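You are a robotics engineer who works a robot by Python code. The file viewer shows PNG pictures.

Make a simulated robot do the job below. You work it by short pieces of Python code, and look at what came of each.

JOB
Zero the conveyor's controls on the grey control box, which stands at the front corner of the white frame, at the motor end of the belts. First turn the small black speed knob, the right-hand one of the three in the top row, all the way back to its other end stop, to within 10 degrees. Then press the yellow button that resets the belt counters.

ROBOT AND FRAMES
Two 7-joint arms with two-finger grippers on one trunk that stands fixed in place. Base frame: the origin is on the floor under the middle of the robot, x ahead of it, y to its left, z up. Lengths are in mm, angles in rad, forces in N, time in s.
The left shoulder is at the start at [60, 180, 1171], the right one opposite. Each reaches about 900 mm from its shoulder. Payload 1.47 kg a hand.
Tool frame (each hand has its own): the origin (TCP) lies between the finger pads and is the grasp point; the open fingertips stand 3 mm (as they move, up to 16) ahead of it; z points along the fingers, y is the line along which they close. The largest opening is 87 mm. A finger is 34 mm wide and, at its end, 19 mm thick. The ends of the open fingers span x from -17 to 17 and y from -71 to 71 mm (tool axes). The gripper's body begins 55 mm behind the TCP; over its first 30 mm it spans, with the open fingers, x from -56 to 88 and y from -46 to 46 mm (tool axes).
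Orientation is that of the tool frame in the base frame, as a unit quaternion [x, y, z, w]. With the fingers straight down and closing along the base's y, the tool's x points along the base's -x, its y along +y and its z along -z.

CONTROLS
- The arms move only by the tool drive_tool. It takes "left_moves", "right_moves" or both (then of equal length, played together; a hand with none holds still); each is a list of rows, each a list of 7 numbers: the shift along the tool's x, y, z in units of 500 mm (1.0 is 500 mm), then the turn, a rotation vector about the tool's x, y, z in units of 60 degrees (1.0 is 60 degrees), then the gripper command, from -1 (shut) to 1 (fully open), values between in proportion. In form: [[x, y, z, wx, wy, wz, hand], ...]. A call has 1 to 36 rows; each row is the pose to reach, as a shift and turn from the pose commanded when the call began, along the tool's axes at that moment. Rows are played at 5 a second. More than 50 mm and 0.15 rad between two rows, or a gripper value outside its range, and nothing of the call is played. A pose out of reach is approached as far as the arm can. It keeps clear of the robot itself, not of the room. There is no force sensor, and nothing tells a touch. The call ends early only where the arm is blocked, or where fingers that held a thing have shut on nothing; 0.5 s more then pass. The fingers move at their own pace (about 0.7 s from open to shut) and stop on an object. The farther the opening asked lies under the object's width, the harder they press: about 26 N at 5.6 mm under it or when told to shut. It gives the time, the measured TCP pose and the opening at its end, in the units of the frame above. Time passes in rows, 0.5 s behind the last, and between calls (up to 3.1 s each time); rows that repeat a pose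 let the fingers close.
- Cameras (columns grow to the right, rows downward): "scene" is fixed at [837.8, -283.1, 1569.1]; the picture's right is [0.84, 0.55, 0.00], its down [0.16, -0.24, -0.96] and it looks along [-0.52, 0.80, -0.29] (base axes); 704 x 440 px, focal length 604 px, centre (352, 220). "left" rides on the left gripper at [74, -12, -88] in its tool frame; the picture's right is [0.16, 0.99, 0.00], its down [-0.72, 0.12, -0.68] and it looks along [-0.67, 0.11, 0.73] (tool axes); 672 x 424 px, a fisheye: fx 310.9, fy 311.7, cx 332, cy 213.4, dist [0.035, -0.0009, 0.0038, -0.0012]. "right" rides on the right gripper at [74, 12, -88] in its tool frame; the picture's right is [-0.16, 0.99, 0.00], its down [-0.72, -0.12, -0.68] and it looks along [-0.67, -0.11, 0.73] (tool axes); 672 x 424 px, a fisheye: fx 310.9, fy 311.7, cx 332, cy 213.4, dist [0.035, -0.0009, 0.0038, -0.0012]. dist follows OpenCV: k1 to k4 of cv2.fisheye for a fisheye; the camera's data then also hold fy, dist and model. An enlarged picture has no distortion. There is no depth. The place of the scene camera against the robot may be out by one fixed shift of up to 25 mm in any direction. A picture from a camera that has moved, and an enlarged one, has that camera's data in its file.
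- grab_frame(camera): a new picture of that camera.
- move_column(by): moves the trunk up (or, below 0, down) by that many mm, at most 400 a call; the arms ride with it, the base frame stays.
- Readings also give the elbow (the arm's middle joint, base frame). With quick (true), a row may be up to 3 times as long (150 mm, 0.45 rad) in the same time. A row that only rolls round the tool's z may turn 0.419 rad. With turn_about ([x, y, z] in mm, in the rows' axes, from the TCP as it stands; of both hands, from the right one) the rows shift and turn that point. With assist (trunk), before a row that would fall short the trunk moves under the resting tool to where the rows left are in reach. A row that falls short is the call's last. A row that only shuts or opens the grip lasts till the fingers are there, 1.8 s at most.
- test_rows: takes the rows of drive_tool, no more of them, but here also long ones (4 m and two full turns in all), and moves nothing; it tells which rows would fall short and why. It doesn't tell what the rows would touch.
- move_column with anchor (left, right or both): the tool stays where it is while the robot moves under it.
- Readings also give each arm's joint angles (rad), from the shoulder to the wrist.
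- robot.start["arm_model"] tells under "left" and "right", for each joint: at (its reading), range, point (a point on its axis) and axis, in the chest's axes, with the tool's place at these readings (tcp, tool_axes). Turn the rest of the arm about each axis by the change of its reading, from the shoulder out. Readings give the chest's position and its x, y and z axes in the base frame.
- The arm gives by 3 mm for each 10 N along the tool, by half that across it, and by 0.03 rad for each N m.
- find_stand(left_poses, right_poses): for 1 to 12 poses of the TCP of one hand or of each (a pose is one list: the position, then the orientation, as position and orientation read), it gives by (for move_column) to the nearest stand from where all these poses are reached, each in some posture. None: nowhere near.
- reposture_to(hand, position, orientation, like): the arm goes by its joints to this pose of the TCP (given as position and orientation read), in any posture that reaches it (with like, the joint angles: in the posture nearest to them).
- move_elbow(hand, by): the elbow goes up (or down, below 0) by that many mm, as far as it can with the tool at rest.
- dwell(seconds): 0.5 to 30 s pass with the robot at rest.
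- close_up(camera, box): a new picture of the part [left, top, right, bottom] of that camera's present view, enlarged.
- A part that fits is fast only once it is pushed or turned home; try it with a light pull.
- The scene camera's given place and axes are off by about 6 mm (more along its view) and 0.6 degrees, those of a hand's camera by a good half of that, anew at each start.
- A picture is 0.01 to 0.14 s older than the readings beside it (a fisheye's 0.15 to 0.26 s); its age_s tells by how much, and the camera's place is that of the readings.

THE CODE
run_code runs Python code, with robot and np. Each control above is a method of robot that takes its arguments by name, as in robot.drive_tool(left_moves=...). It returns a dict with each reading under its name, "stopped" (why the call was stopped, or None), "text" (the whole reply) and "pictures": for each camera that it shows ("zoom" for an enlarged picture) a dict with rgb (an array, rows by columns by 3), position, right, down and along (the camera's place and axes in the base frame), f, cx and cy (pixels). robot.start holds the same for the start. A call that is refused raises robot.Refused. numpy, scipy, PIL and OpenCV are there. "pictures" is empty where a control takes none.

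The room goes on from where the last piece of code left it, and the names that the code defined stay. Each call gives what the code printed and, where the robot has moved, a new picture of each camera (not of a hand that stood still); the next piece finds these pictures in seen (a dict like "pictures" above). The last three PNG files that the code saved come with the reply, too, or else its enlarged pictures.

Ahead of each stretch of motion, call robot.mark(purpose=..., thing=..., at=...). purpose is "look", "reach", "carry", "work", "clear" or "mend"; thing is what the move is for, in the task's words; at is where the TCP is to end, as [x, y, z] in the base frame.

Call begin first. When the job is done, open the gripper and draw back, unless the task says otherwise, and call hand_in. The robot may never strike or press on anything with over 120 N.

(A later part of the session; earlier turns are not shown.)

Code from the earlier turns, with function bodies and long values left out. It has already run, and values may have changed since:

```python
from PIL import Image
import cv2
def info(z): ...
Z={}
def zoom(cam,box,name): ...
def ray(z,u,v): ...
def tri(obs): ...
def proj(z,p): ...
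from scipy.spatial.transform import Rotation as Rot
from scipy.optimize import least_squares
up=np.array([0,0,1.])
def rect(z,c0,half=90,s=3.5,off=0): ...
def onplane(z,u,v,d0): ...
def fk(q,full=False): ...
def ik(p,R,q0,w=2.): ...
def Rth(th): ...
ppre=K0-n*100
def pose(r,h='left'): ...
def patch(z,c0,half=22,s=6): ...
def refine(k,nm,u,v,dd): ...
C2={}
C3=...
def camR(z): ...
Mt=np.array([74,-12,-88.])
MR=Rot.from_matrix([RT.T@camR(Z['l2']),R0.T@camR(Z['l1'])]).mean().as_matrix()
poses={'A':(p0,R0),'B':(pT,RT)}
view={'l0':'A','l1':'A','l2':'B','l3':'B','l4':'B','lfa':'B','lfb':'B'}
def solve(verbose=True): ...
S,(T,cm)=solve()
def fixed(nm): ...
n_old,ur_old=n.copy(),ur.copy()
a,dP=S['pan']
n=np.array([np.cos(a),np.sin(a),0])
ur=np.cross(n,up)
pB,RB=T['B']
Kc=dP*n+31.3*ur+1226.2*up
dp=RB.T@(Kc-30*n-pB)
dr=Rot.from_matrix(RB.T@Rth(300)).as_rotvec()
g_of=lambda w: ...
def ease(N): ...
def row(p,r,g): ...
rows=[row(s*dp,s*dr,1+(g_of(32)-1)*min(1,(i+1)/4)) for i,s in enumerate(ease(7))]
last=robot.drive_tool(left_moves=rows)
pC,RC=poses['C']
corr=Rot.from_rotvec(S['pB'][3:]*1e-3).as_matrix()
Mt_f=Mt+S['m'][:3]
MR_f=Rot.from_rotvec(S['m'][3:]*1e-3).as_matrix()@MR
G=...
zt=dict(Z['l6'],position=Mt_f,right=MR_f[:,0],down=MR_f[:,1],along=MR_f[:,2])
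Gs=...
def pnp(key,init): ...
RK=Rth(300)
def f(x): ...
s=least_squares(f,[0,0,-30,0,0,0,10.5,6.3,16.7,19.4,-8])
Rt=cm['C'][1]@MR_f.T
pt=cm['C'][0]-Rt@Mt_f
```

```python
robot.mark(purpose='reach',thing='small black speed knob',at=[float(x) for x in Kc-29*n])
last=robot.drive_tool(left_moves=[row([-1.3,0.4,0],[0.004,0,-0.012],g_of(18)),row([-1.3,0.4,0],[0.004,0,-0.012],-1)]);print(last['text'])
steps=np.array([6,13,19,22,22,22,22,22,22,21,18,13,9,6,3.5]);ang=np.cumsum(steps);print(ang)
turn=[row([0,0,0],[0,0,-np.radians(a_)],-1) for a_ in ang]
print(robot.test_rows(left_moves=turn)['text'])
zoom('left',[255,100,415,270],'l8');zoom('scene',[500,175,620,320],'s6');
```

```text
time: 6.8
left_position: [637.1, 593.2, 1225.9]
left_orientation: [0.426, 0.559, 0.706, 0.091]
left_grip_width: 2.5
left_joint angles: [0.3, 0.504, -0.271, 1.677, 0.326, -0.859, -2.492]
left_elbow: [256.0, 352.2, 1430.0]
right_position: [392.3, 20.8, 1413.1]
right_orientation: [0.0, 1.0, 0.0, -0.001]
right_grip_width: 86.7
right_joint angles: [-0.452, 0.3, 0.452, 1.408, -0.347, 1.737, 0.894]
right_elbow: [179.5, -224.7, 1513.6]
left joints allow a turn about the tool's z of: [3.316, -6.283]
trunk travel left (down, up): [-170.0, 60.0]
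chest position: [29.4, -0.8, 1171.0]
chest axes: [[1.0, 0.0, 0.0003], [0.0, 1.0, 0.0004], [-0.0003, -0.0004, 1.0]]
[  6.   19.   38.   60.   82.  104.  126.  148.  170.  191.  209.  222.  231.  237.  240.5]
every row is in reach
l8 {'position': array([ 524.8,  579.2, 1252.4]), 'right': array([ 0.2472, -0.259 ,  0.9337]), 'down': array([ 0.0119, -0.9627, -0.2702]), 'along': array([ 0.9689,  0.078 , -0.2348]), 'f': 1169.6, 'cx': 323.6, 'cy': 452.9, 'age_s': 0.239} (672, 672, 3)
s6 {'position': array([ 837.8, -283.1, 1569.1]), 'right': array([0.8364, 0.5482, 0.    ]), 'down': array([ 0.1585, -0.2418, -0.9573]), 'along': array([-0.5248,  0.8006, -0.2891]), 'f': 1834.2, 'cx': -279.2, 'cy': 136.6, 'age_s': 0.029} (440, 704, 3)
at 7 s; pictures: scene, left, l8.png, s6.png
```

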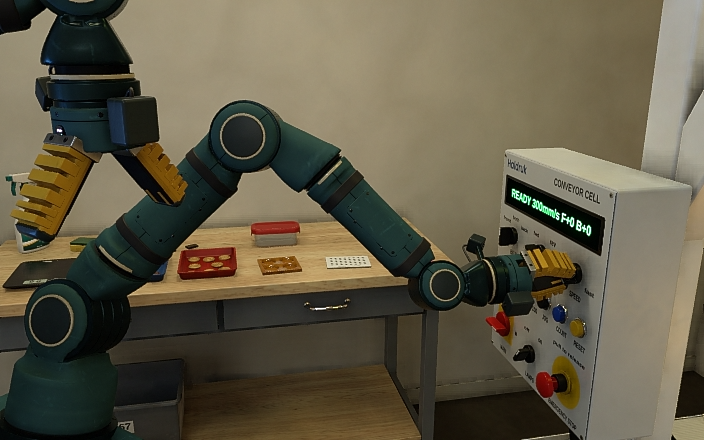

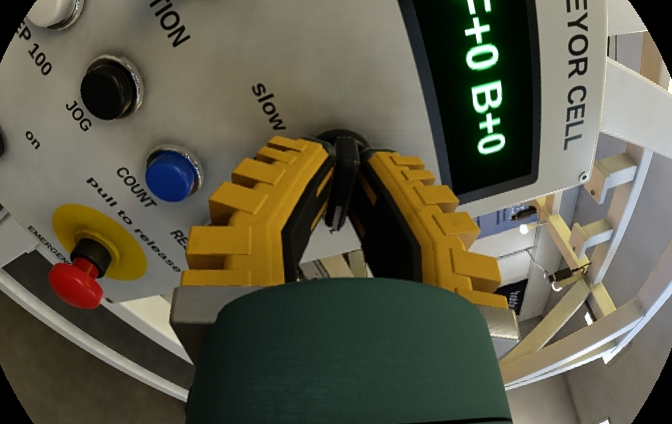

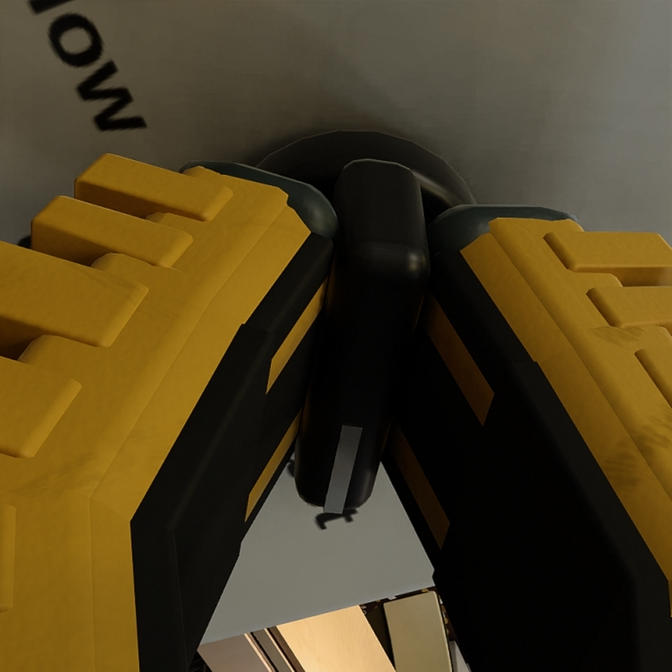

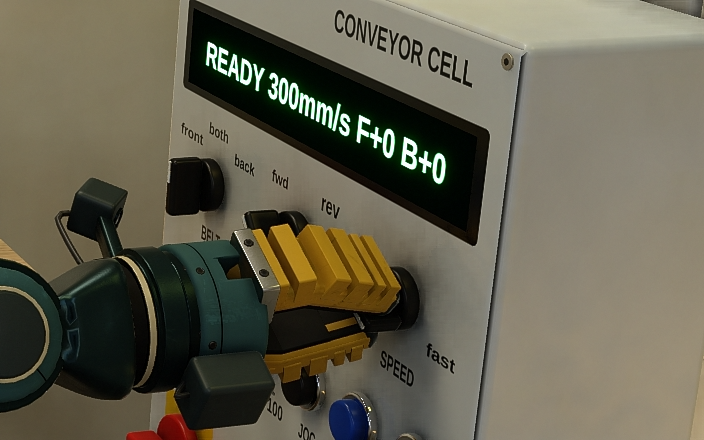

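```python
robot.mark(purpose='work',thing='small black speed knob',at=[float(x) for x in Kc-29*n])
last=robot.drive_tool(left_moves=turn);print(last['text'])
zoom('left',[235,80,435,280],'l9');zoom('scene',[500,175,620,320],'s7');
```

```text
time: 10.3
left_position: [639.4, 591.1, 1226.4]
left_orientation: [0.698, -0.087, 0.431, -0.565]
left_grip_width: 2.5
left_joint angles: [1.136, 0.675, 0.929, 1.677, 0.265, -1.016, 1.073]
left_elbow: [192.2, 467.9, 1352.6]
right_position: [392.3, 20.8, 1413.6]
right_orientation: [0.0, 1.0, 0.001, -0.001]
right_grip_width: 86.7
right_joint angles: [-0.452, 0.3, 0.452, 1.408, -0.347, 1.737, 0.894]
right_elbow: [177.5, -224.4, 1515.3]
left joints allow a turn about the tool's z of: [6.283, -3.665]
trunk travel left (down, up): [-170.0, 60.0]
chest position: [30.8, -1.2, 1171.7]
chest axes: [[1.0, 0.0, -0.0002], [0.0, 1.0, 0.0006], [0.0002, -0.0006, 1.0]]
l9 {'position': array([ 617.7,  488.3, 1273.9]), 'right': array([ 0.4575, -0.4405, -0.7724]), 'down': array([-0.8777, -0.0847, -0.4716]), 'along': array([ 0.1424,  0.8938, -0.4254]), 'f': 954.4, 'cx': 325.2, 'cy': 452.9, 'age_s': 0.225} (672, 672, 3)
s7 {'position': array([ 837.8, -283.1, 1569.1]), 'right': array([0.8364, 0.5482, 0.    ]), 'down': array([ 0.1585, -0.2418, -0.9573]), 'along': array([-0.5248,  0.8006, -0.2891]), 'f': 1834.2, 'cx': -279.2, 'cy': 136.6, 'age_s': 0.049} (440, 704, 3)
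at 10 s; pictures: scene, left, l9.png, s7.png
```

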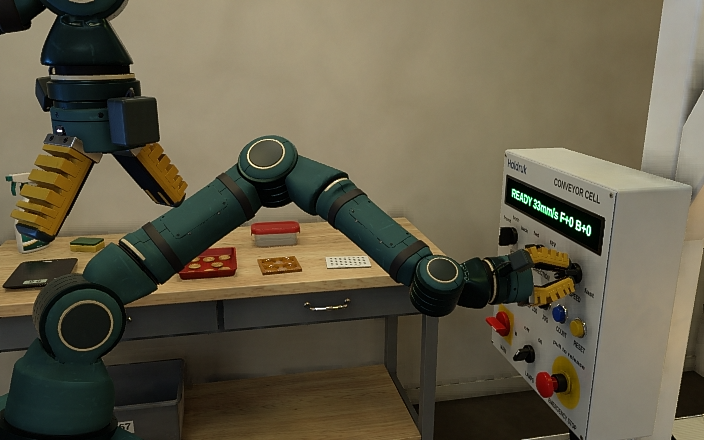

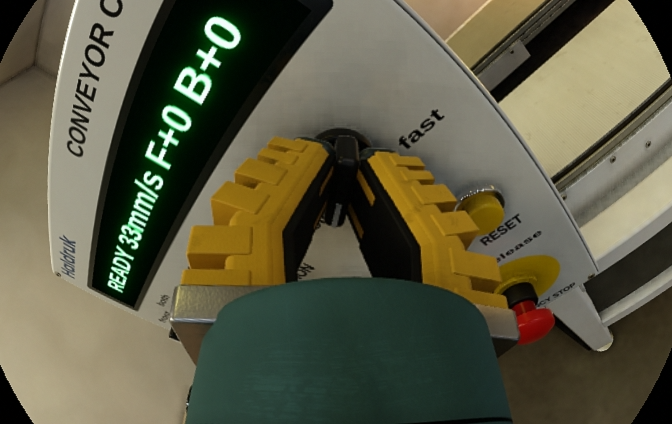

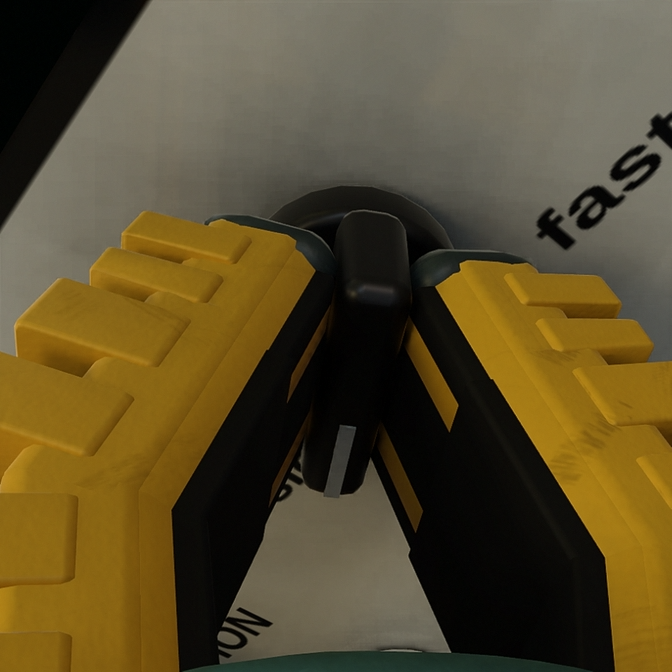

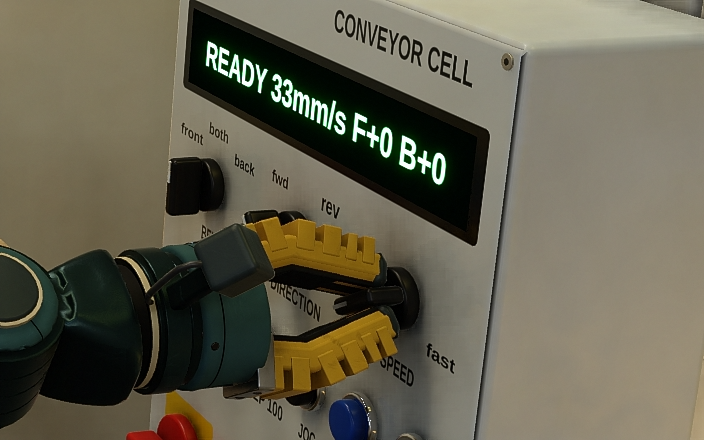

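```python
zoom('left',[380,80,600,330],'l10')
poses['D']=pose(last);view['l9']='D';view['l10']='D'
pD,RD=poses['D'];print('tool x angle',np.degrees(np.arctan2(RD[:,0]@ur,RD[2,0])), 'pos',(pD-Kc)@ur,(pD-Kc)[2],(pD-Kc)@n)
a_=onplane(Z['l9'],348,426,dP-30.3);b_=onplane(Z['l9'],331.5,497,dP-30.3);print('mark angle',np.degrees(np.arctan2((b_-a_)@ur,(b_-a_)[2])))
zf=seen['left']
def rectf(z,c0,half,s,off=0):
    N=int(2*half*s);a=(np.arange(N)-N/2)/s;U,V=np.meshgrid(a,-a);d=c0+U[...,None]*ur+V[...,None]*up-off*n-z['position']
    x,y,w=d@z['right'],d@z['down'],d@z['along'];r=np.hypot(x,y);th=np.arctan2(r,w);k=z['dist'];td=th*(1+k[0]*th**2+k[1]*th**4+k[2]*th**6+k[3]*th**8)
    return cv2.remap(z['rgb'],(z['cx']+z['f']*td*x/r).astype(np.float32),(z['cy']+z['fy']*td*y/r).astype(np.float32),cv2.INTER_CUBIC)
Image.fromarray(rectf(zf,Kc,130,3.5)).save('rectD.png')
for nm,(i_,o_),key in(('l8',((352,427),(335,513)),None),('l9',((348,426),(331.5,497)),None),('l6',((359,433),(341,520)),None)):
    zt=dict(Z[nm],position=Mt_f,right=MR_f[:,0],down=MR_f[:,1],along=MR_f[:,2]);pp=[]
    for uv in(i_,o_):
        o,d=ray(zt,*uv);pp.append(o+d*(0-o[2])/d[2])
    print(nm,pp[0].round(1),pp[1].round(1),np.degrees(np.arctan2(pp[0][1]-pp[1][1],pp[0][0]-pp[1][0])).round(1))
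```

```text
l10 {'position': array([ 617.7,  488.3, 1273.9]), 'right': array([ 0.4575, -0.4405, -0.7724]), 'down': array([-0.8777, -0.0847, -0.4716]), 'along': array([ 0.1424,  0.8938, -0.4254]), 'f': 603.1, 'cx': -75.3, 'cy': 361.8, 'age_s': 0.225} (672, 672, 3)
tool x angle 59.768954027947366 pos 4.298423478867813 0.20000000000004547 -30.703049587583745
mark angle -120.42398882015695
l8 [-4.4  0.2  0. ] [-17.2   0.6   0. ] -1.9
l9 [-3.5 -0.   0. ] [-16.3   0.1   0. ] -0.4
l6 [-5.1  1.1  0. ] [-18.2   1.5   0. ] -1.8
at 10 s; pictures: l10.png, rectD.png
```

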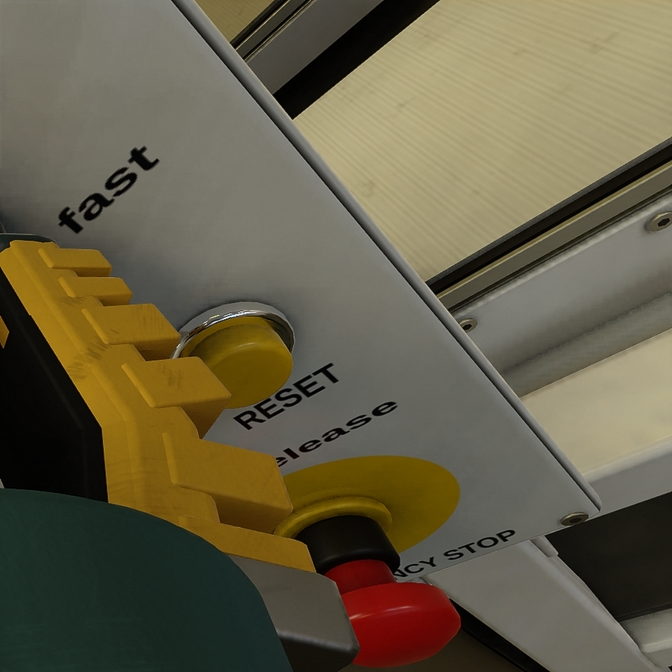

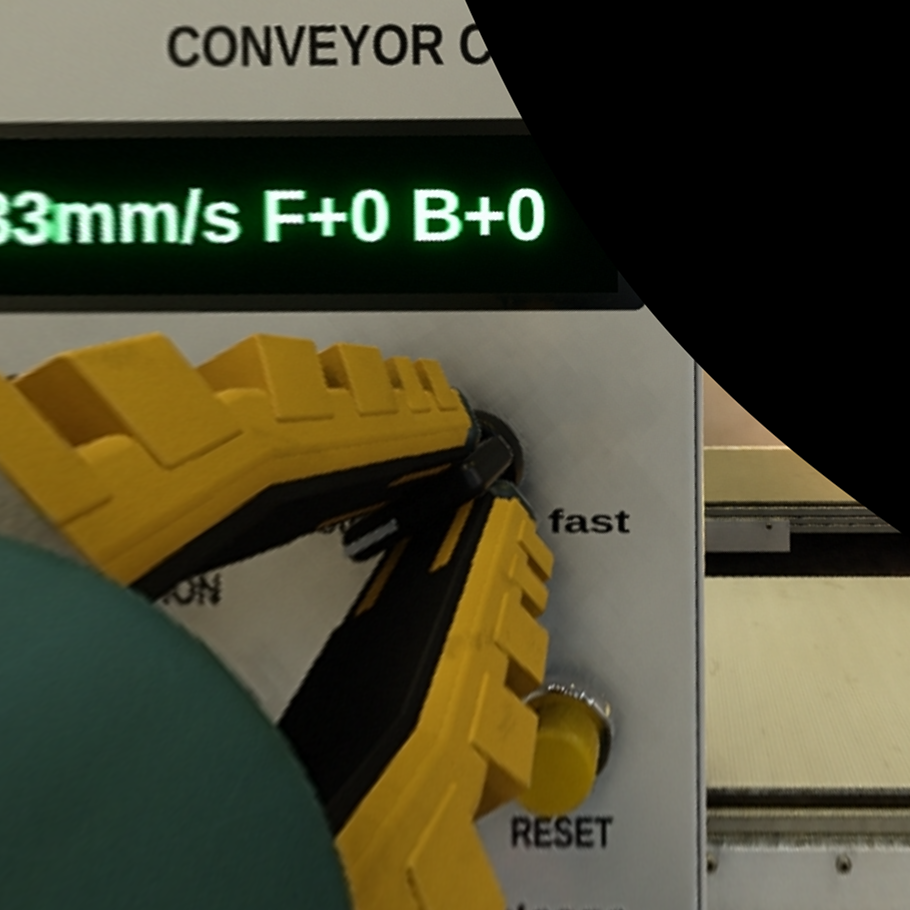

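```python
robot.mark(purpose='work',thing='small black speed knob',at=[float(x) for x in Kc-29*n])
last=robot.drive_tool(left_moves=[row([0,0,0],[0,0,-np.radians(a_)],-1) for a_ in(3.5,6)]);print(last['text'])
zoom('left',[235,80,435,280],'l11');zoom('scene',[500,175,620,320],'s8');
```

```text
time: 11.1
left_position: [639.0, 591.3, 1226.2]
left_orientation: [0.701, -0.057, 0.457, -0.545]
left_grip_width: 4.2
left_joint angles: [1.154, 0.691, 0.956, 1.677, 0.253, -1.021, 1.145]
left_elbow: [188.7, 473.3, 1349.3]
right_position: [391.9, 20.7, 1413.7]
right_orientation: [0.0, 1.0, 0.001, -0.001]
right_grip_width: 86.7
right_joint angles: [-0.452, 0.3, 0.452, 1.408, -0.347, 1.737, 0.894]
right_elbow: [177.5, -224.4, 1515.3]
left joints allow a turn about the tool's z of: [6.283, -3.491]
trunk travel left (down, up): [-170.0, 60.0]
chest position: [30.5, -1.3, 1171.7]
chest axes: [[1.0, 0.0, 0.0001], [0.0, 1.0, 0.0007], [-0.0001, -0.0007, 1.0]]
l11 {'position': array([ 615.5,  491.5, 1278. ]), 'right': array([ 0.5031, -0.4871, -0.7139]), 'down': array([-0.8462, -0.1098, -0.5214]), 'along': array([ 0.1756,  0.8664, -0.4674]), 'f': 954.4, 'cx': 325.2, 'cy': 452.9, 'age_s': 0.226} (672, 672, 3)
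s8 {'position': array([ 837.8, -283.1, 1569.1]), 'right': array([0.8364, 0.5482, 0.    ]), 'down': array([ 0.1585, -0.2418, -0.9573]), 'along': array([-0.5248,  0.8006, -0.2891]), 'f': 1834.2, 'cx': -279.2, 'cy': 136.6, 'age_s': 0.05} (440, 704, 3)
at 11 s; pictures: scene, left, l11.png, s8.png
```

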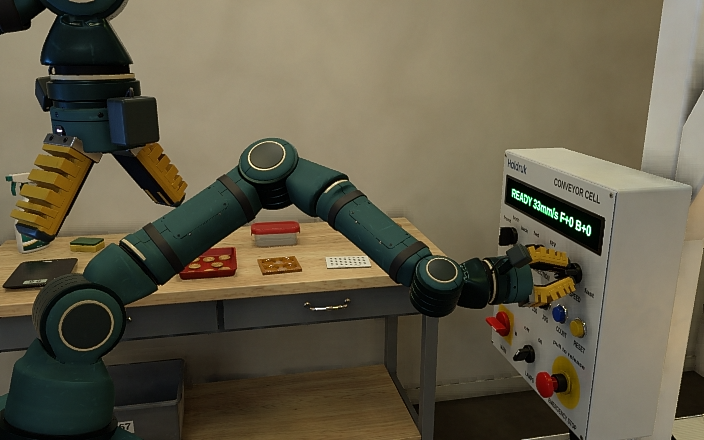

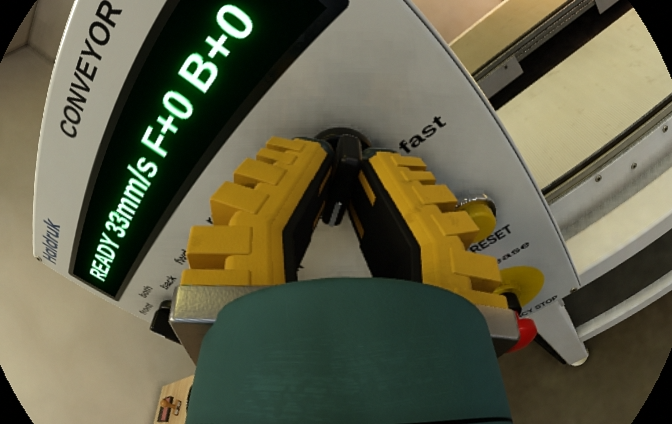

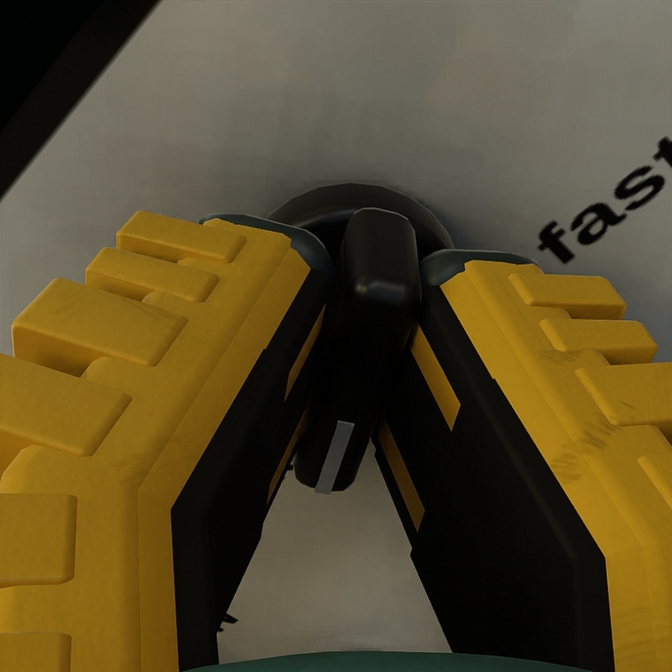

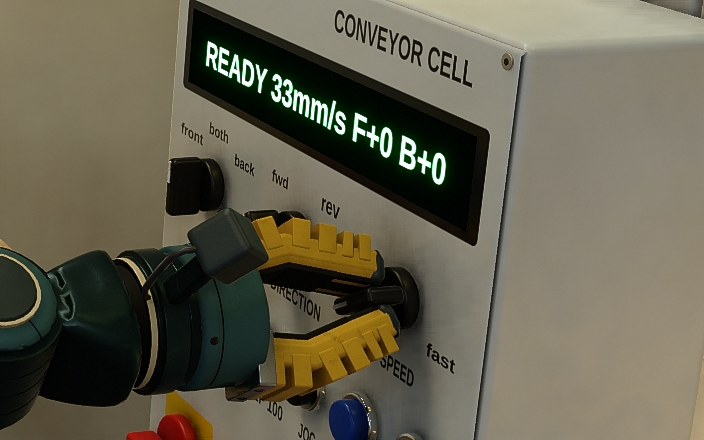

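```python
from scipy.interpolate import CubicSpline
def Rth_o(th):
    t=np.radians(th);x=np.cos(t)*up+np.sin(t)*ur_old;return np.column_stack([x,np.cross(n_old,x),n_old])
pc,Rc=ppre.copy(),Rth_o(300)
for a_,b_ in((dp,dr),([-1.3,.4,0],[.004,0,-.012]),([0,0,0],[0,0,-np.radians(240.5)]),([0,0,0],[0,0,-np.radians(6)])):
    pc=pc+Rc@np.array(a_);Rc=Rc@Rot.from_rotvec(b_).as_matrix()
pE,RE=pose(last);print(pc,pE,Rot.from_matrix(Rc.T@RE).as_rotvec())
Yc=dP*n+56.2*ur+1148.0*up
def rel(du,dv,dh): return Rc.T@(du*ur+dv*up-dh*n)
robot.mark(purpose='clear',thing='small black speed knob',at=[float(x) for x in pc])
last=robot.drive_tool(left_moves=[row([0,0,0],[0,0,0],g_of(28))]);print(last['left_grip_width'],last['stopped'])
assert last['left_grip_width']>20
way=[(0,0,7,28),(0,0,21,28),(3,-9,31,28),(10,-31,33,14),(18,-56,29,0),(23,-73,21,0),(24.9,-78.2,12,0)]
rows=[row(rel(*w[:3]),[0,0,0],g_of(w[3])) for w in way]
print(robot.test_rows(left_moves=rows)['text'])
robot.mark(purpose='reach',thing='yellow reset button',at=[float(x) for x in Yc-42*n])
last=robot.drive_tool(left_moves=rows);print(last['text'])
pc=pc+Rc@rel(*way[-1][:3])
zoom('left',[235,60,435,260],'l12');zoom('scene',[520,255,620,355],'s9');
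```

```text
[ 637.50026499  594.58345069 1226.32553916] [ 639.   591.3 1226.2] [-0.00180254  0.00179917  0.01829243]
29.5 None
every row is in reach
time: 13.6
left_position: [646.5, 569.8, 1147.4]
left_orientation: [0.702, -0.049, 0.461, -0.54]
left_grip_width: 0.1
left_joint angles: [1.108, 0.845, 0.906, 1.703, 0.134, -1.161, 1.199]
left_elbow: [214.1, 487.8, 1294.7]
right_position: [393.2, 20.6, 1413.1]
right_orientation: [0.0, 1.0, 0.0, -0.001]
right_grip_width: 86.7
right_joint angles: [-0.452, 0.3, 0.452, 1.405, -0.347, 1.74, 0.894]
right_elbow: [179.4, -225.2, 1513.9]
left joints allow a turn about the tool's z of: [6.283, -3.316]
trunk travel left (down, up): [-170.0, 60.0]
chest position: [30.3, 0.6, 1170.7]
chest axes: [[1.0, 0.0, -0.0001], [0.0, 1.0, 0.0], [0.0001, 0.0, 1.0]]
l12 {'position': array([ 623.7,  470.6, 1200.1]), 'right': array([ 0.5129, -0.4947, -0.7016]), 'down': array([-0.8404, -0.123 , -0.5277]), 'along': array([ 0.1747,  0.8603, -0.4789]), 'f': 935.4, 'cx': 325.0, 'cy': 520.8, 'age_s': 0.245} (672, 672, 3)
s9 {'position': array([ 837.8, -283.1, 1569.1]), 'right': array([0.8364, 0.5482, 0.    ]), 'down': array([ 0.1585, -0.2418, -0.9573]), 'along': array([-0.5248,  0.8006, -0.2891]), 'f': 2659.6, 'cx': -607.2, 'cy': -154.0, 'age_s': 0.035} (440, 704, 3)
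at 14 s; pictures: scene, left, l12.png, s9.png
```

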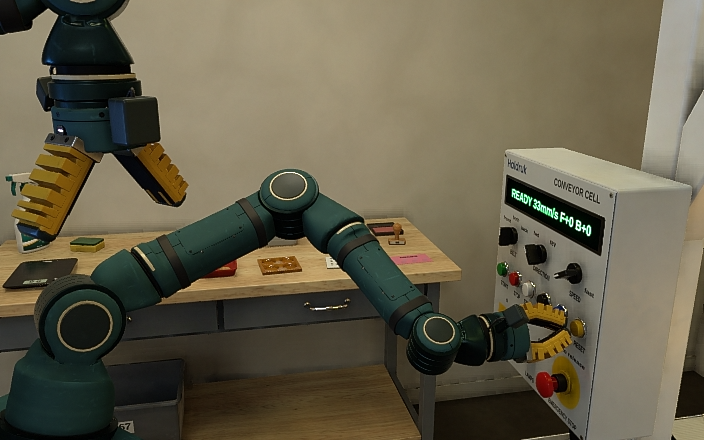

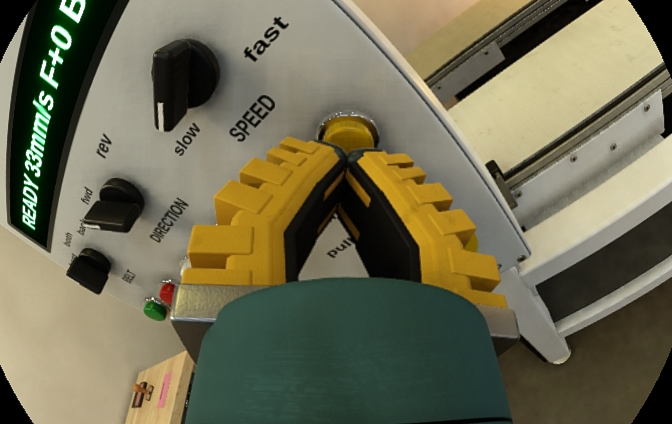

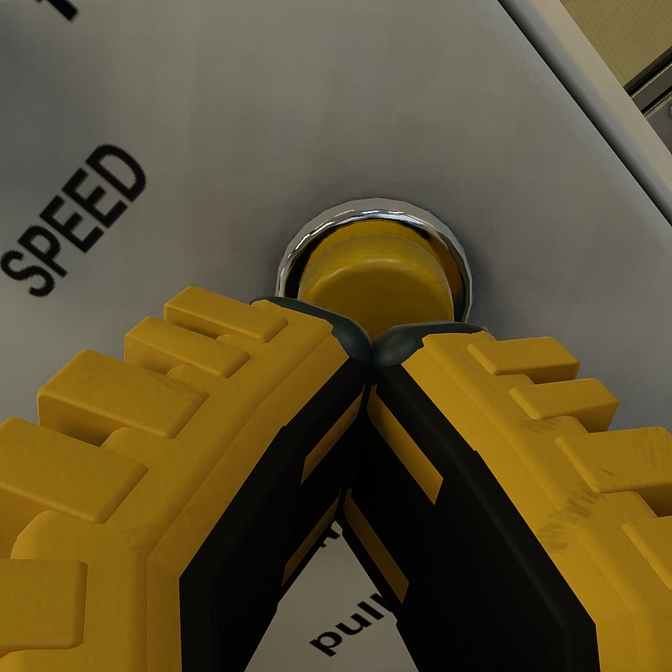

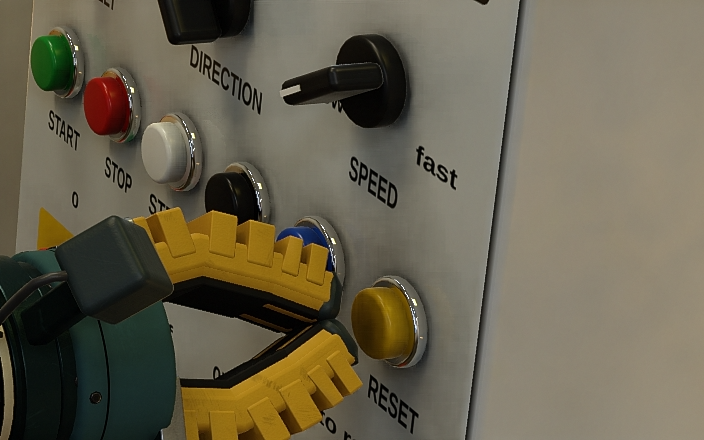

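```python
zoom('left',[80,5,310,255],'l13')
poses['F']=pose(last);view['l12']='F';view['l13']='F'
cm['F']=(Z['l13']['position'],camR(Z['l13']))
for k,uv in(('SPEED',(252,118)),('fast',(266,40)),('slow',(187,140)),('rev',(104,146)),('DIR',(168,222))):
    o_,d_=ray(seen['left'],*uv);u,v=proj(Z['l13'],o_+100*d_)
    try:
        o,wd=refine(k,'l13',u,v,901);print(k,o,wd);C2[k].append(o)
    except Exception as e: print('fail',k)
cm['F']=pnp('F',cm['F'])
Z['l12f']=fixed('l12');Z['s9f']=fixed('s9')
pan=lambda p:np.array([(p-Yc)@ur,(p-Yc)[2],-(p-Yc)@n]).round(1)
Rt=cm['F'][1]@MR_f.T;pt=cm['F'][0]-Rt@Mt_f;print('TCP by mount',pan(pt),'by reading',pan(poses['F'][0]),'cmd',pan(pc))
for nm,a_,b_ in(('tips meet +x',(372,362),(319,320)),('lower yellow corner',(423,338),(337,335)),('upper yellow corner',(333,325),(330,300))):
    p,e=tri([('l12f',*a_),('s9f',*b_)]);print(nm,pan(p),e,(Rc.T@(p-Yc)).round(1))
zoom('scene',[555,305,600,345],'s10')
tiles=[]
for nm in('l12','s10'):
    r_=[]
    for h in(0,4,12):
        im=rect(fixed(nm),Yc,25,9,off=h).copy()
        cv2.circle(im,(225,225),135 if h<10 else 99,(255,0,255),1);cv2.drawMarker(im,(225,225),(0,255,0),cv2.MARKER_CROSS,14,1);r_.append(im)
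    tiles.append(np.hstack(r_))
Image.fromarray(np.vstack(tiles)).save('btn.png')
```

```text
l13 {'position': array([ 623.7,  470.6, 1200.1]), 'right': array([ 0.5129, -0.4947, -0.7016]), 'down': array([-0.8404, -0.123 , -0.5277]), 'along': array([ 0.1747,  0.8603, -0.4789]), 'f': 566.1, 'cx': 705.5, 'cy': 576.5, 'age_s': 0.245} (672, 672, 3)
SPEED ('l13', np.float64(551.54071510088), np.float64(396.1925199385974)) 27.666666666666668
fast ('l13', np.float64(568.6938266222478), np.float64(224.73337105892557)) 22.166666666666668
slow ('l13', np.float64(416.4170878173027), np.float64(431.6232407658244)) 21.833333333333332
rev ('l13', np.float64(198.8336357491974), np.float64(428.70482647915367)) 16.333333333333332
DIR ('l13', np.float64(376.38032203215226), np.float64(594.4848612232172)) 50.0
F [-7.8 -2.1  5.4  0.3  1.5  6.8] [('SPEED', 0.04), ('slow', 0.13), ('fast', 0.15), ('DIR', 0.09), ('rev', 0.17)]
TCP by mount [-2.2  2.4 45.1] by reading [-0.5 -0.6 40.8] cmd [ 0.5  0.1 41.6]
tips meet +x [ 6.5  7.4 35.4] [0.5, 0.5] [  9.7  -2.6 -35.4]
lower yellow corner [11.9  3.9 31.7] [0.3, 0.3] [ 12.    3.5 -31.7]
upper yellow corner [ 4.8 13.1 31.1] [0.1, 0.1] [ 11.7  -8.2 -30.9]
s10 {'position': array([ 837.8, -283.1, 1569.1]), 'right': array([0.8364, 0.5482, 0.    ]), 'down': array([ 0.1585, -0.2418, -0.9573]), 'along': array([-0.5248,  0.8006, -0.2891]), 'f': 6648.9, 'cx': -2128.5, 'cy': -935.0, 'age_s': 0.035} (440, 704, 3)
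at 14 s; pictures: l13.png, s10.png, btn.png
```

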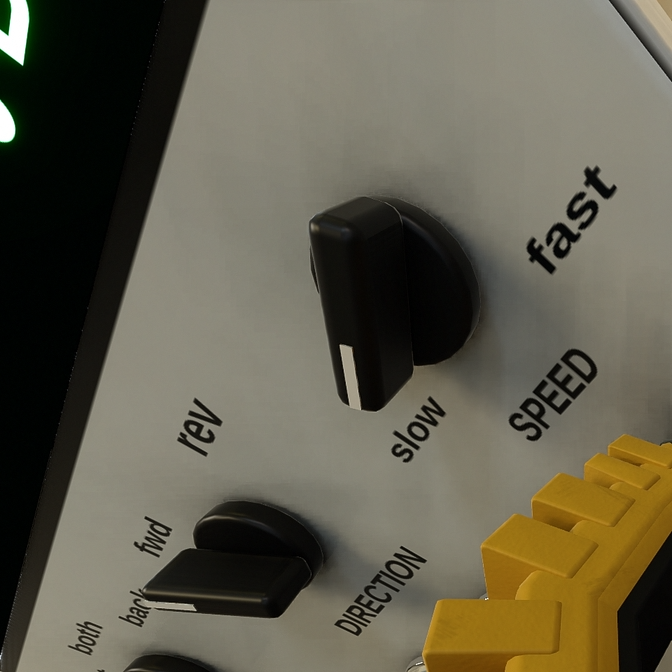

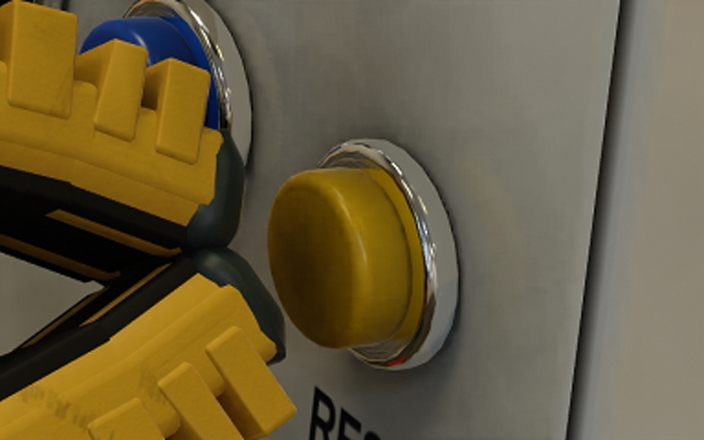

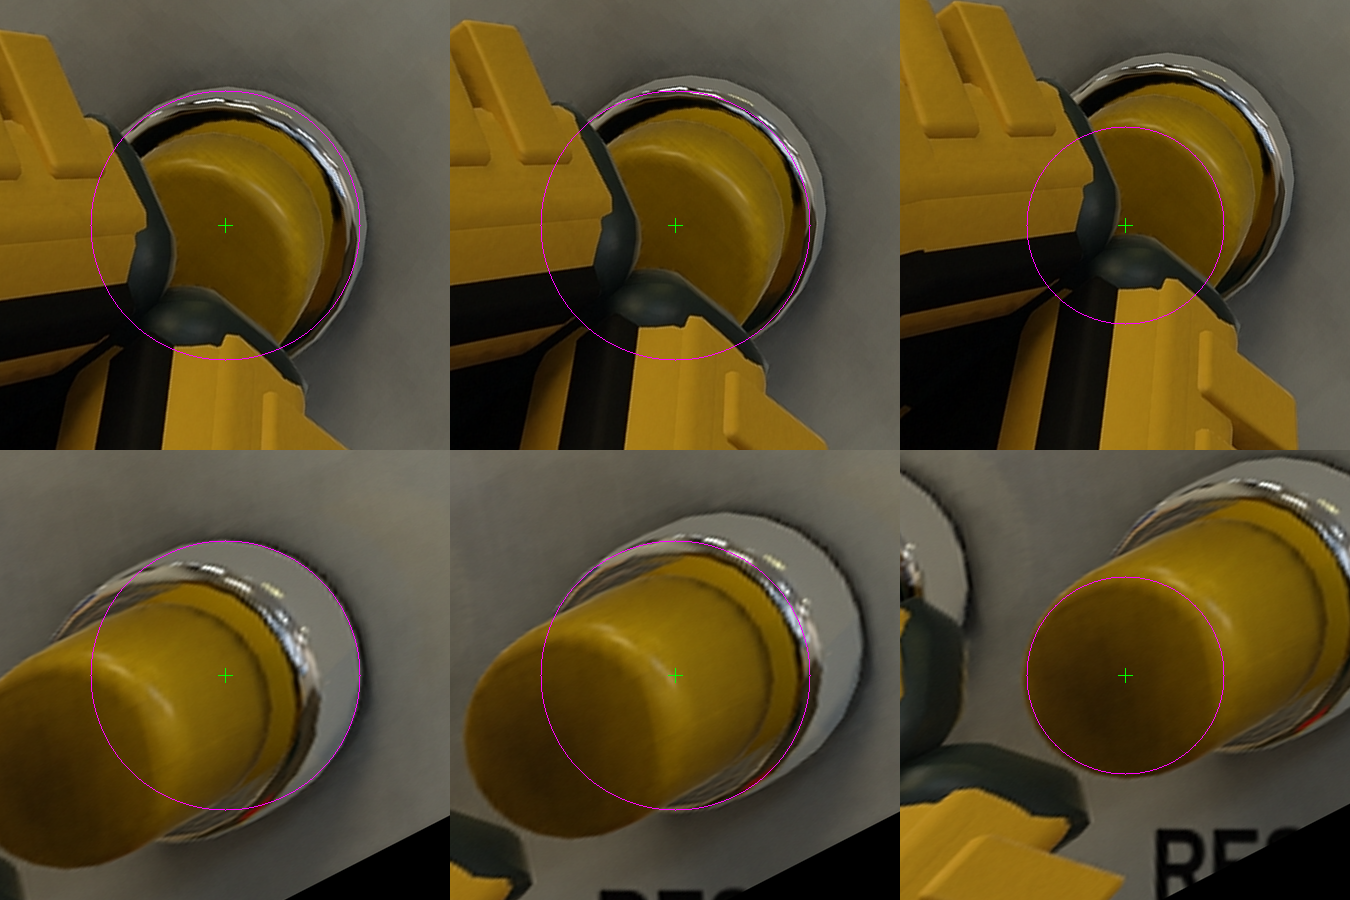

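```python
robot.mark(purpose='work',thing='yellow reset button',at=[float(x) for x in Yc-18*n])
rows=[row([0.3,1.3,6],[0,0,0],-1),row([0.5,2.2,13],[0,0,0],-1),row([0.5,2.2,18],[0,0,0],-1),row([0.5,2.2,21.5],[0,0,0],-1),row([0.5,2.2,24],[0,0,0],-1)]
last=robot.drive_tool(left_moves=rows);print(last['text'])
pc=pc+Rc@np.array([.5,2.2,24]);print('cmd',pan(pc),'read',pan(pose(last)[0]))
zoom('left',[235,60,435,260],'l14');zoom('scene',[555,305,600,345],'s11');zoom('scene',[500,175,620,320],'s12');
```

```text
time: 14.9
left_position: [660.6, 580.6, 1147.3]
left_orientation: [0.703, -0.051, 0.46, -0.54]
left_grip_width: 0.1
left_joint angles: [1.082, 0.874, 0.892, 1.62, 0.131, -1.11, 1.185]
left_elbow: [226.1, 485.0, 1283.6]
right_position: [390.7, 20.4, 1413.4]
right_orientation: [0.0, 1.0, 0.001, 0.0]
right_grip_width: 86.7
right_joint angles: [-0.452, 0.3, 0.452, 1.405, -0.347, 1.74, 0.894]
right_elbow: [179.4, -225.2, 1513.9]
left joints allow a turn about the tool's z of: [6.283, -3.316]
trunk travel left (down, up): [-170.0, 60.0]
chest position: [28.6, -1.6, 1170.3]
chest axes: [[1.0, 0.0, 0.0013], [0.0, 1.0, 0.0009], [-0.0013, -0.0009, 1.0]]
cmd [ 2.  -1.1 17.5] read [ 1.8 -0.7 23.2]
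l14 {'position': array([ 637.1,  480.2, 1200.1]), 'right': array([ 0.5097, -0.4965, -0.7027]), 'down': array([-0.8418, -0.1189, -0.5265]), 'along': array([ 0.1778,  0.8598, -0.4786]), 'f': 935.4, 'cx': 325.0, 'cy': 520.8, 'age_s': 0.23} (672, 672, 3)
s11 {'position': array([ 837.8, -283.1, 1569.1]), 'right': array([0.8364, 0.5482, 0.    ]), 'down': array([ 0.1585, -0.2418, -0.9573]), 'along': array([-0.5248,  0.8006, -0.2891]), 'f': 6648.9, 'cx': -2128.5, 'cy': -935.0, 'age_s': 0.053} (440, 704, 3)
s12 {'position': array([ 837.8, -283.1, 1569.1]), 'right': array([0.8364, 0.5482, 0.    ]), 'down': array([ 0.1585, -0.2418, -0.9573]), 'along': array([-0.5248,  0.8006, -0.2891]), 'f': 1834.2, 'cx': -279.2, 'cy': 136.6, 'age_s': 0.053} (440, 704, 3)
at 15 s; pictures: scene, left, l14.png, s11.png, s12.png
```

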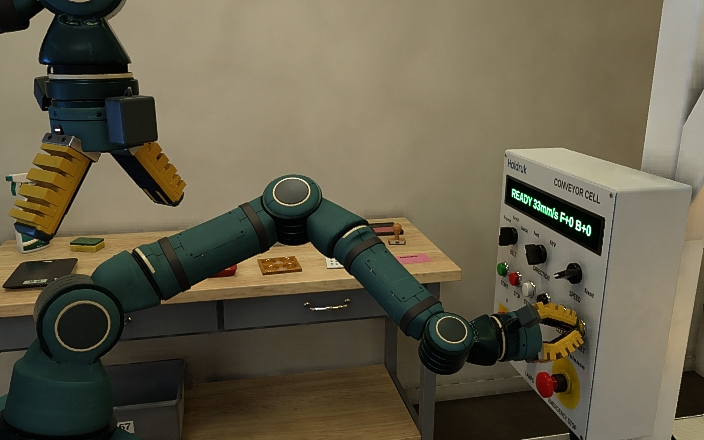

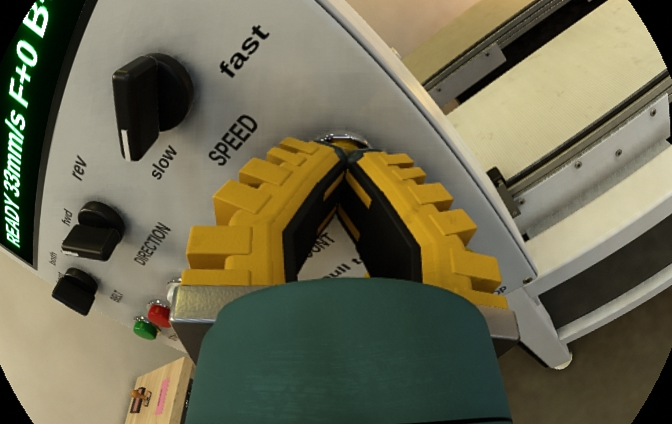

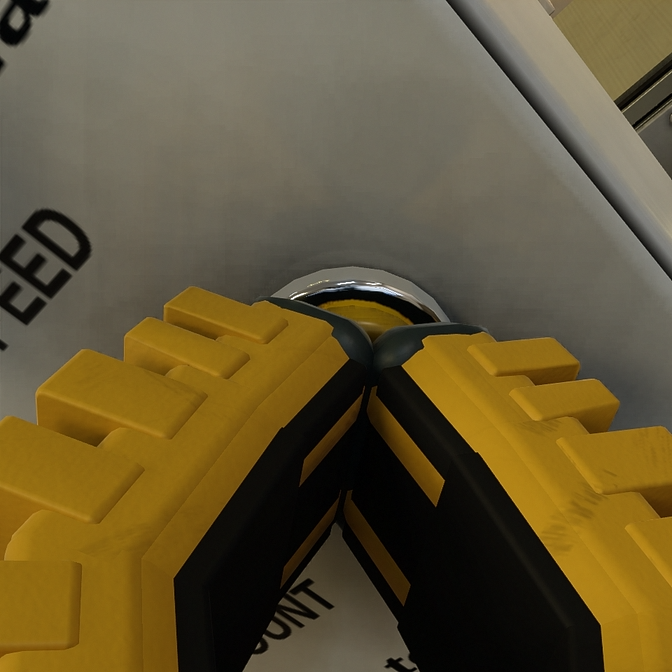

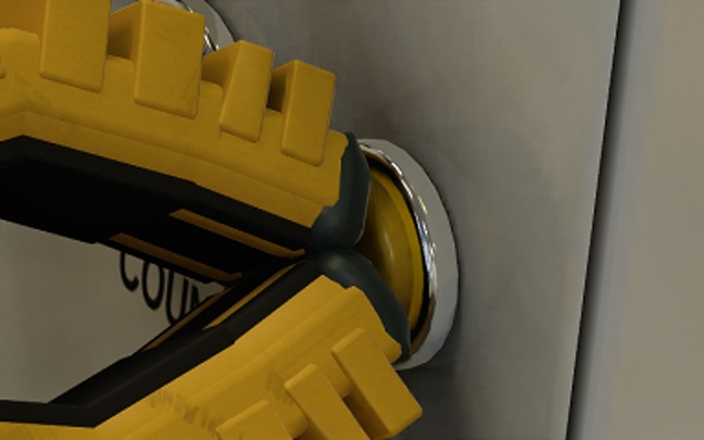

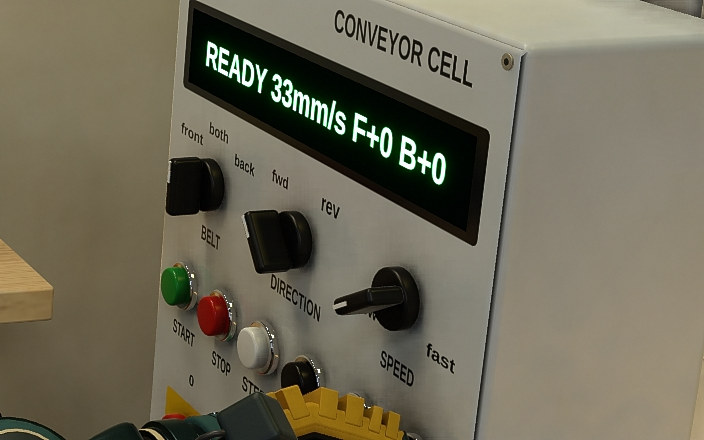

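```python
ims=[]
for nm in('s10','s11'):
    im=cv2.resize((255*(Z[nm]['rgb'][130:380,250:480]/255.)**0.6).astype(np.uint8),None,fx=3,fy=3,interpolation=cv2.INTER_CUBIC);ims.append(im)
    prof=Z[nm]['rgb'][205:250,325:405].astype(float)[...,2];prof=cv2.GaussianBlur(prof,(0,0),1.5)
    if nm=='s11':prof[:,:45]=0
    print(nm,np.array(np.unravel_index(prof.argmax(),prof.shape))+[205,325])
print('px per mm',proj(fixed('s10'),Yc-8*n)-proj(fixed('s10'),Yc-9*n))
Image.fromarray(np.hstack(ims)).save('cmp.png')
```

```text
s10 [242 360]
s11 [239 387]
px per mm [ 6.64607441 -0.67931896]
at 15 s; pictures: cmp.png
```

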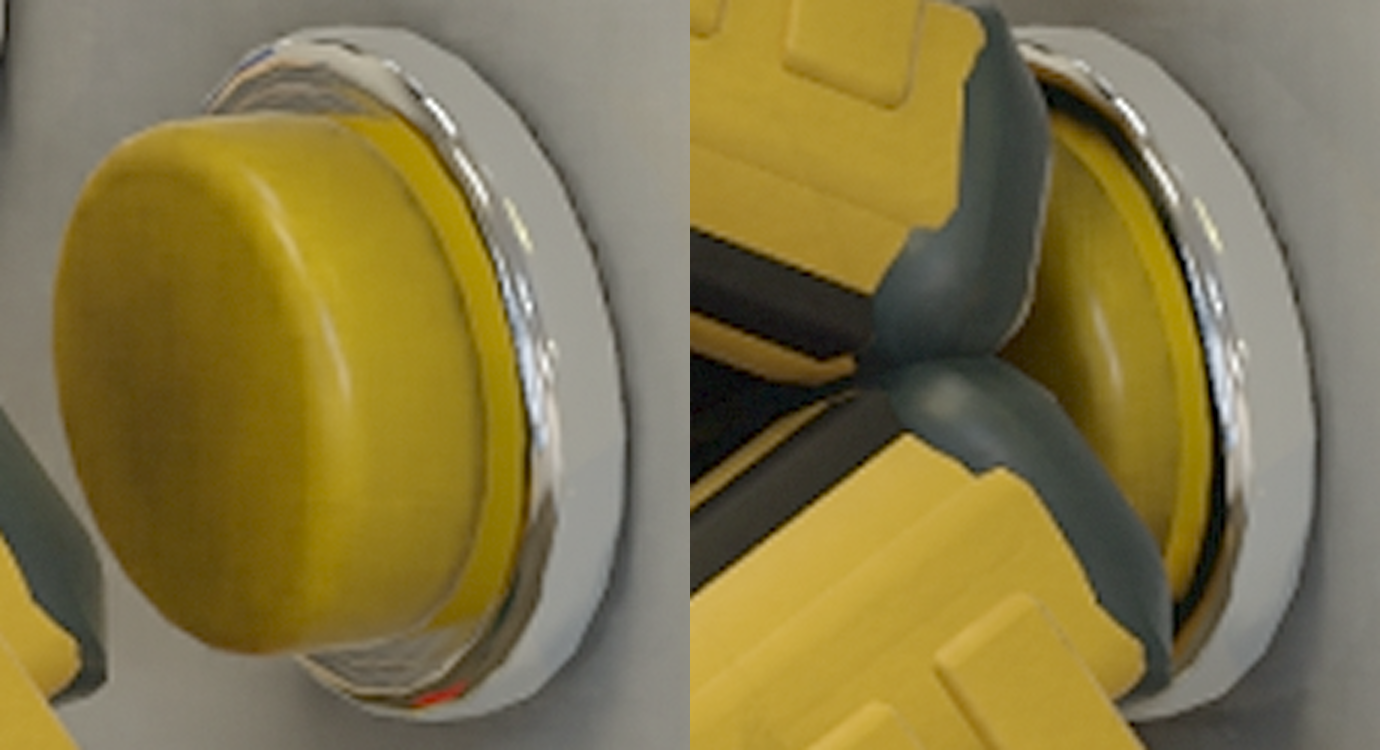

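```python
D=140
rows=[row([0,0,-D*s],[0,0,0],-1 if D*s<55 else 1) for s in ease(8)]
print(robot.test_rows(left_moves=rows)['text'])
robot.mark(purpose='clear',thing='yellow reset button',at=[float(x) for x in pc-D*Rc[:,2]])
last=robot.drive_tool(left_moves=rows);print(last['text'])
zoom('scene',[470,140,704,440],'sA2');zoom('scene',[530,240,620,310],'sB2');zoom('left',[130,0,420,200],'l15');
```

```text
every row is in reach
time: 16.9
left_position: [565.6, 485.3, 1145.1]
left_orientation: [0.702, -0.048, 0.46, -0.542]
left_grip_width: 87.3
left_joint angles: [1.182, 0.731, 0.958, 2.119, 0.175, -1.464, 1.269]
left_elbow: [186.3, 479.5, 1331.7]
right_position: [393.6, 20.9, 1413.0]
right_orientation: [0.0, 1.0, 0.0, -0.001]
right_grip_width: 86.7
right_joint angles: [-0.454, 0.302, 0.452, 1.403, -0.347, 1.742, 0.894]
right_elbow: [179.4, -225.5, 1512.0]
left joints allow a turn about the tool's z of: [5.411, -3.142]
trunk travel left (down, up): [-170.0, 60.0]
chest position: [30.1, 0.7, 1169.8]
chest axes: [[1.0, 0.0, 0.0], [0.0, 1.0, -0.0001], [0.0, 0.0001, 1.0]]
sA2 {'position': array([ 837.8, -283.1, 1569.1]), 'right': array([0.8364, 0.5482, 0.    ]), 'down': array([ 0.1585, -0.2418, -0.9573]), 'along': array([-0.5248,  0.8006, -0.2891]), 'f': 886.5, 'cx': 187.7, 'cy': 117.3, 'age_s': 0.022} (440, 704, 3)
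sB2 {'position': array([ 837.8, -283.1, 1569.1]), 'right': array([0.8364, 0.5482, 0.    ]), 'down': array([ 0.1585, -0.2418, -0.9573]), 'along': array([-0.5248,  0.8006, -0.2891]), 'f': 3799.4, 'cx': -1049.7, 'cy': -125.7, 'age_s': 0.022} (440, 704, 3)
l15 {'position': array([ 542.2,  385. , 1198.1]), 'right': array([ 0.5154, -0.4943, -0.7   ]), 'down': array([-0.8391, -0.125 , -0.5295]), 'along': array([ 0.1742,  0.8602, -0.4791]), 'f': 543.4, 'cx': 487.1, 'cy': 604.2, 'age_s': 0.232} (672, 672, 3)
at 17 s; pictures: scene, left, sA2.png, sB2.png, l15.png
```

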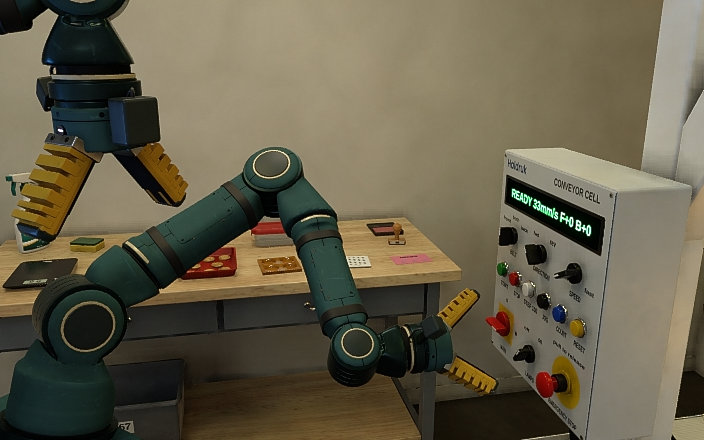

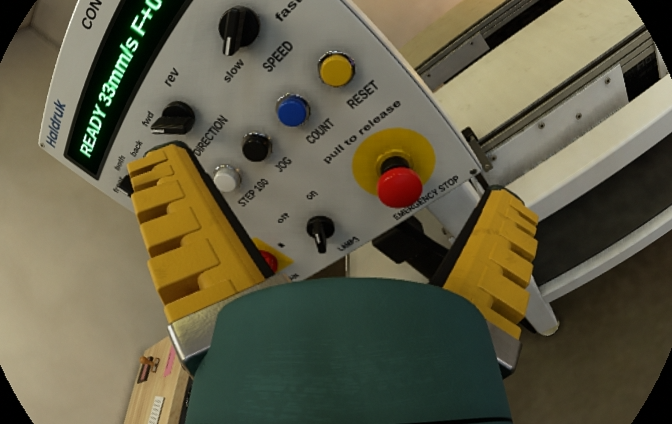

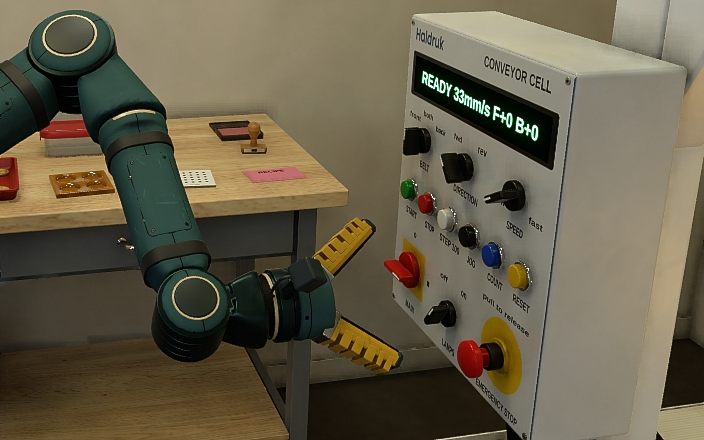

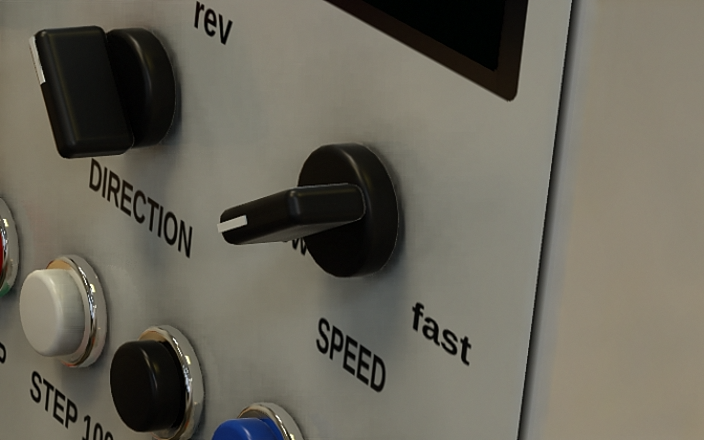

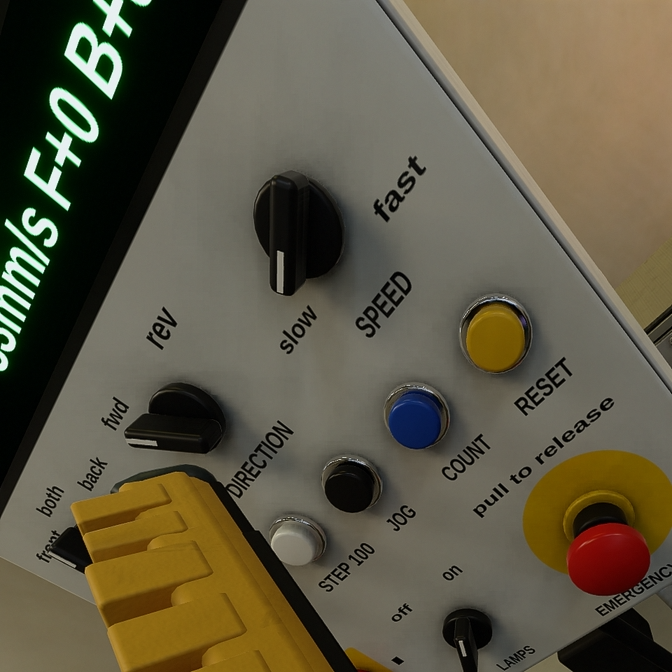

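Request:
hand_in()

```text
Handed in.
```

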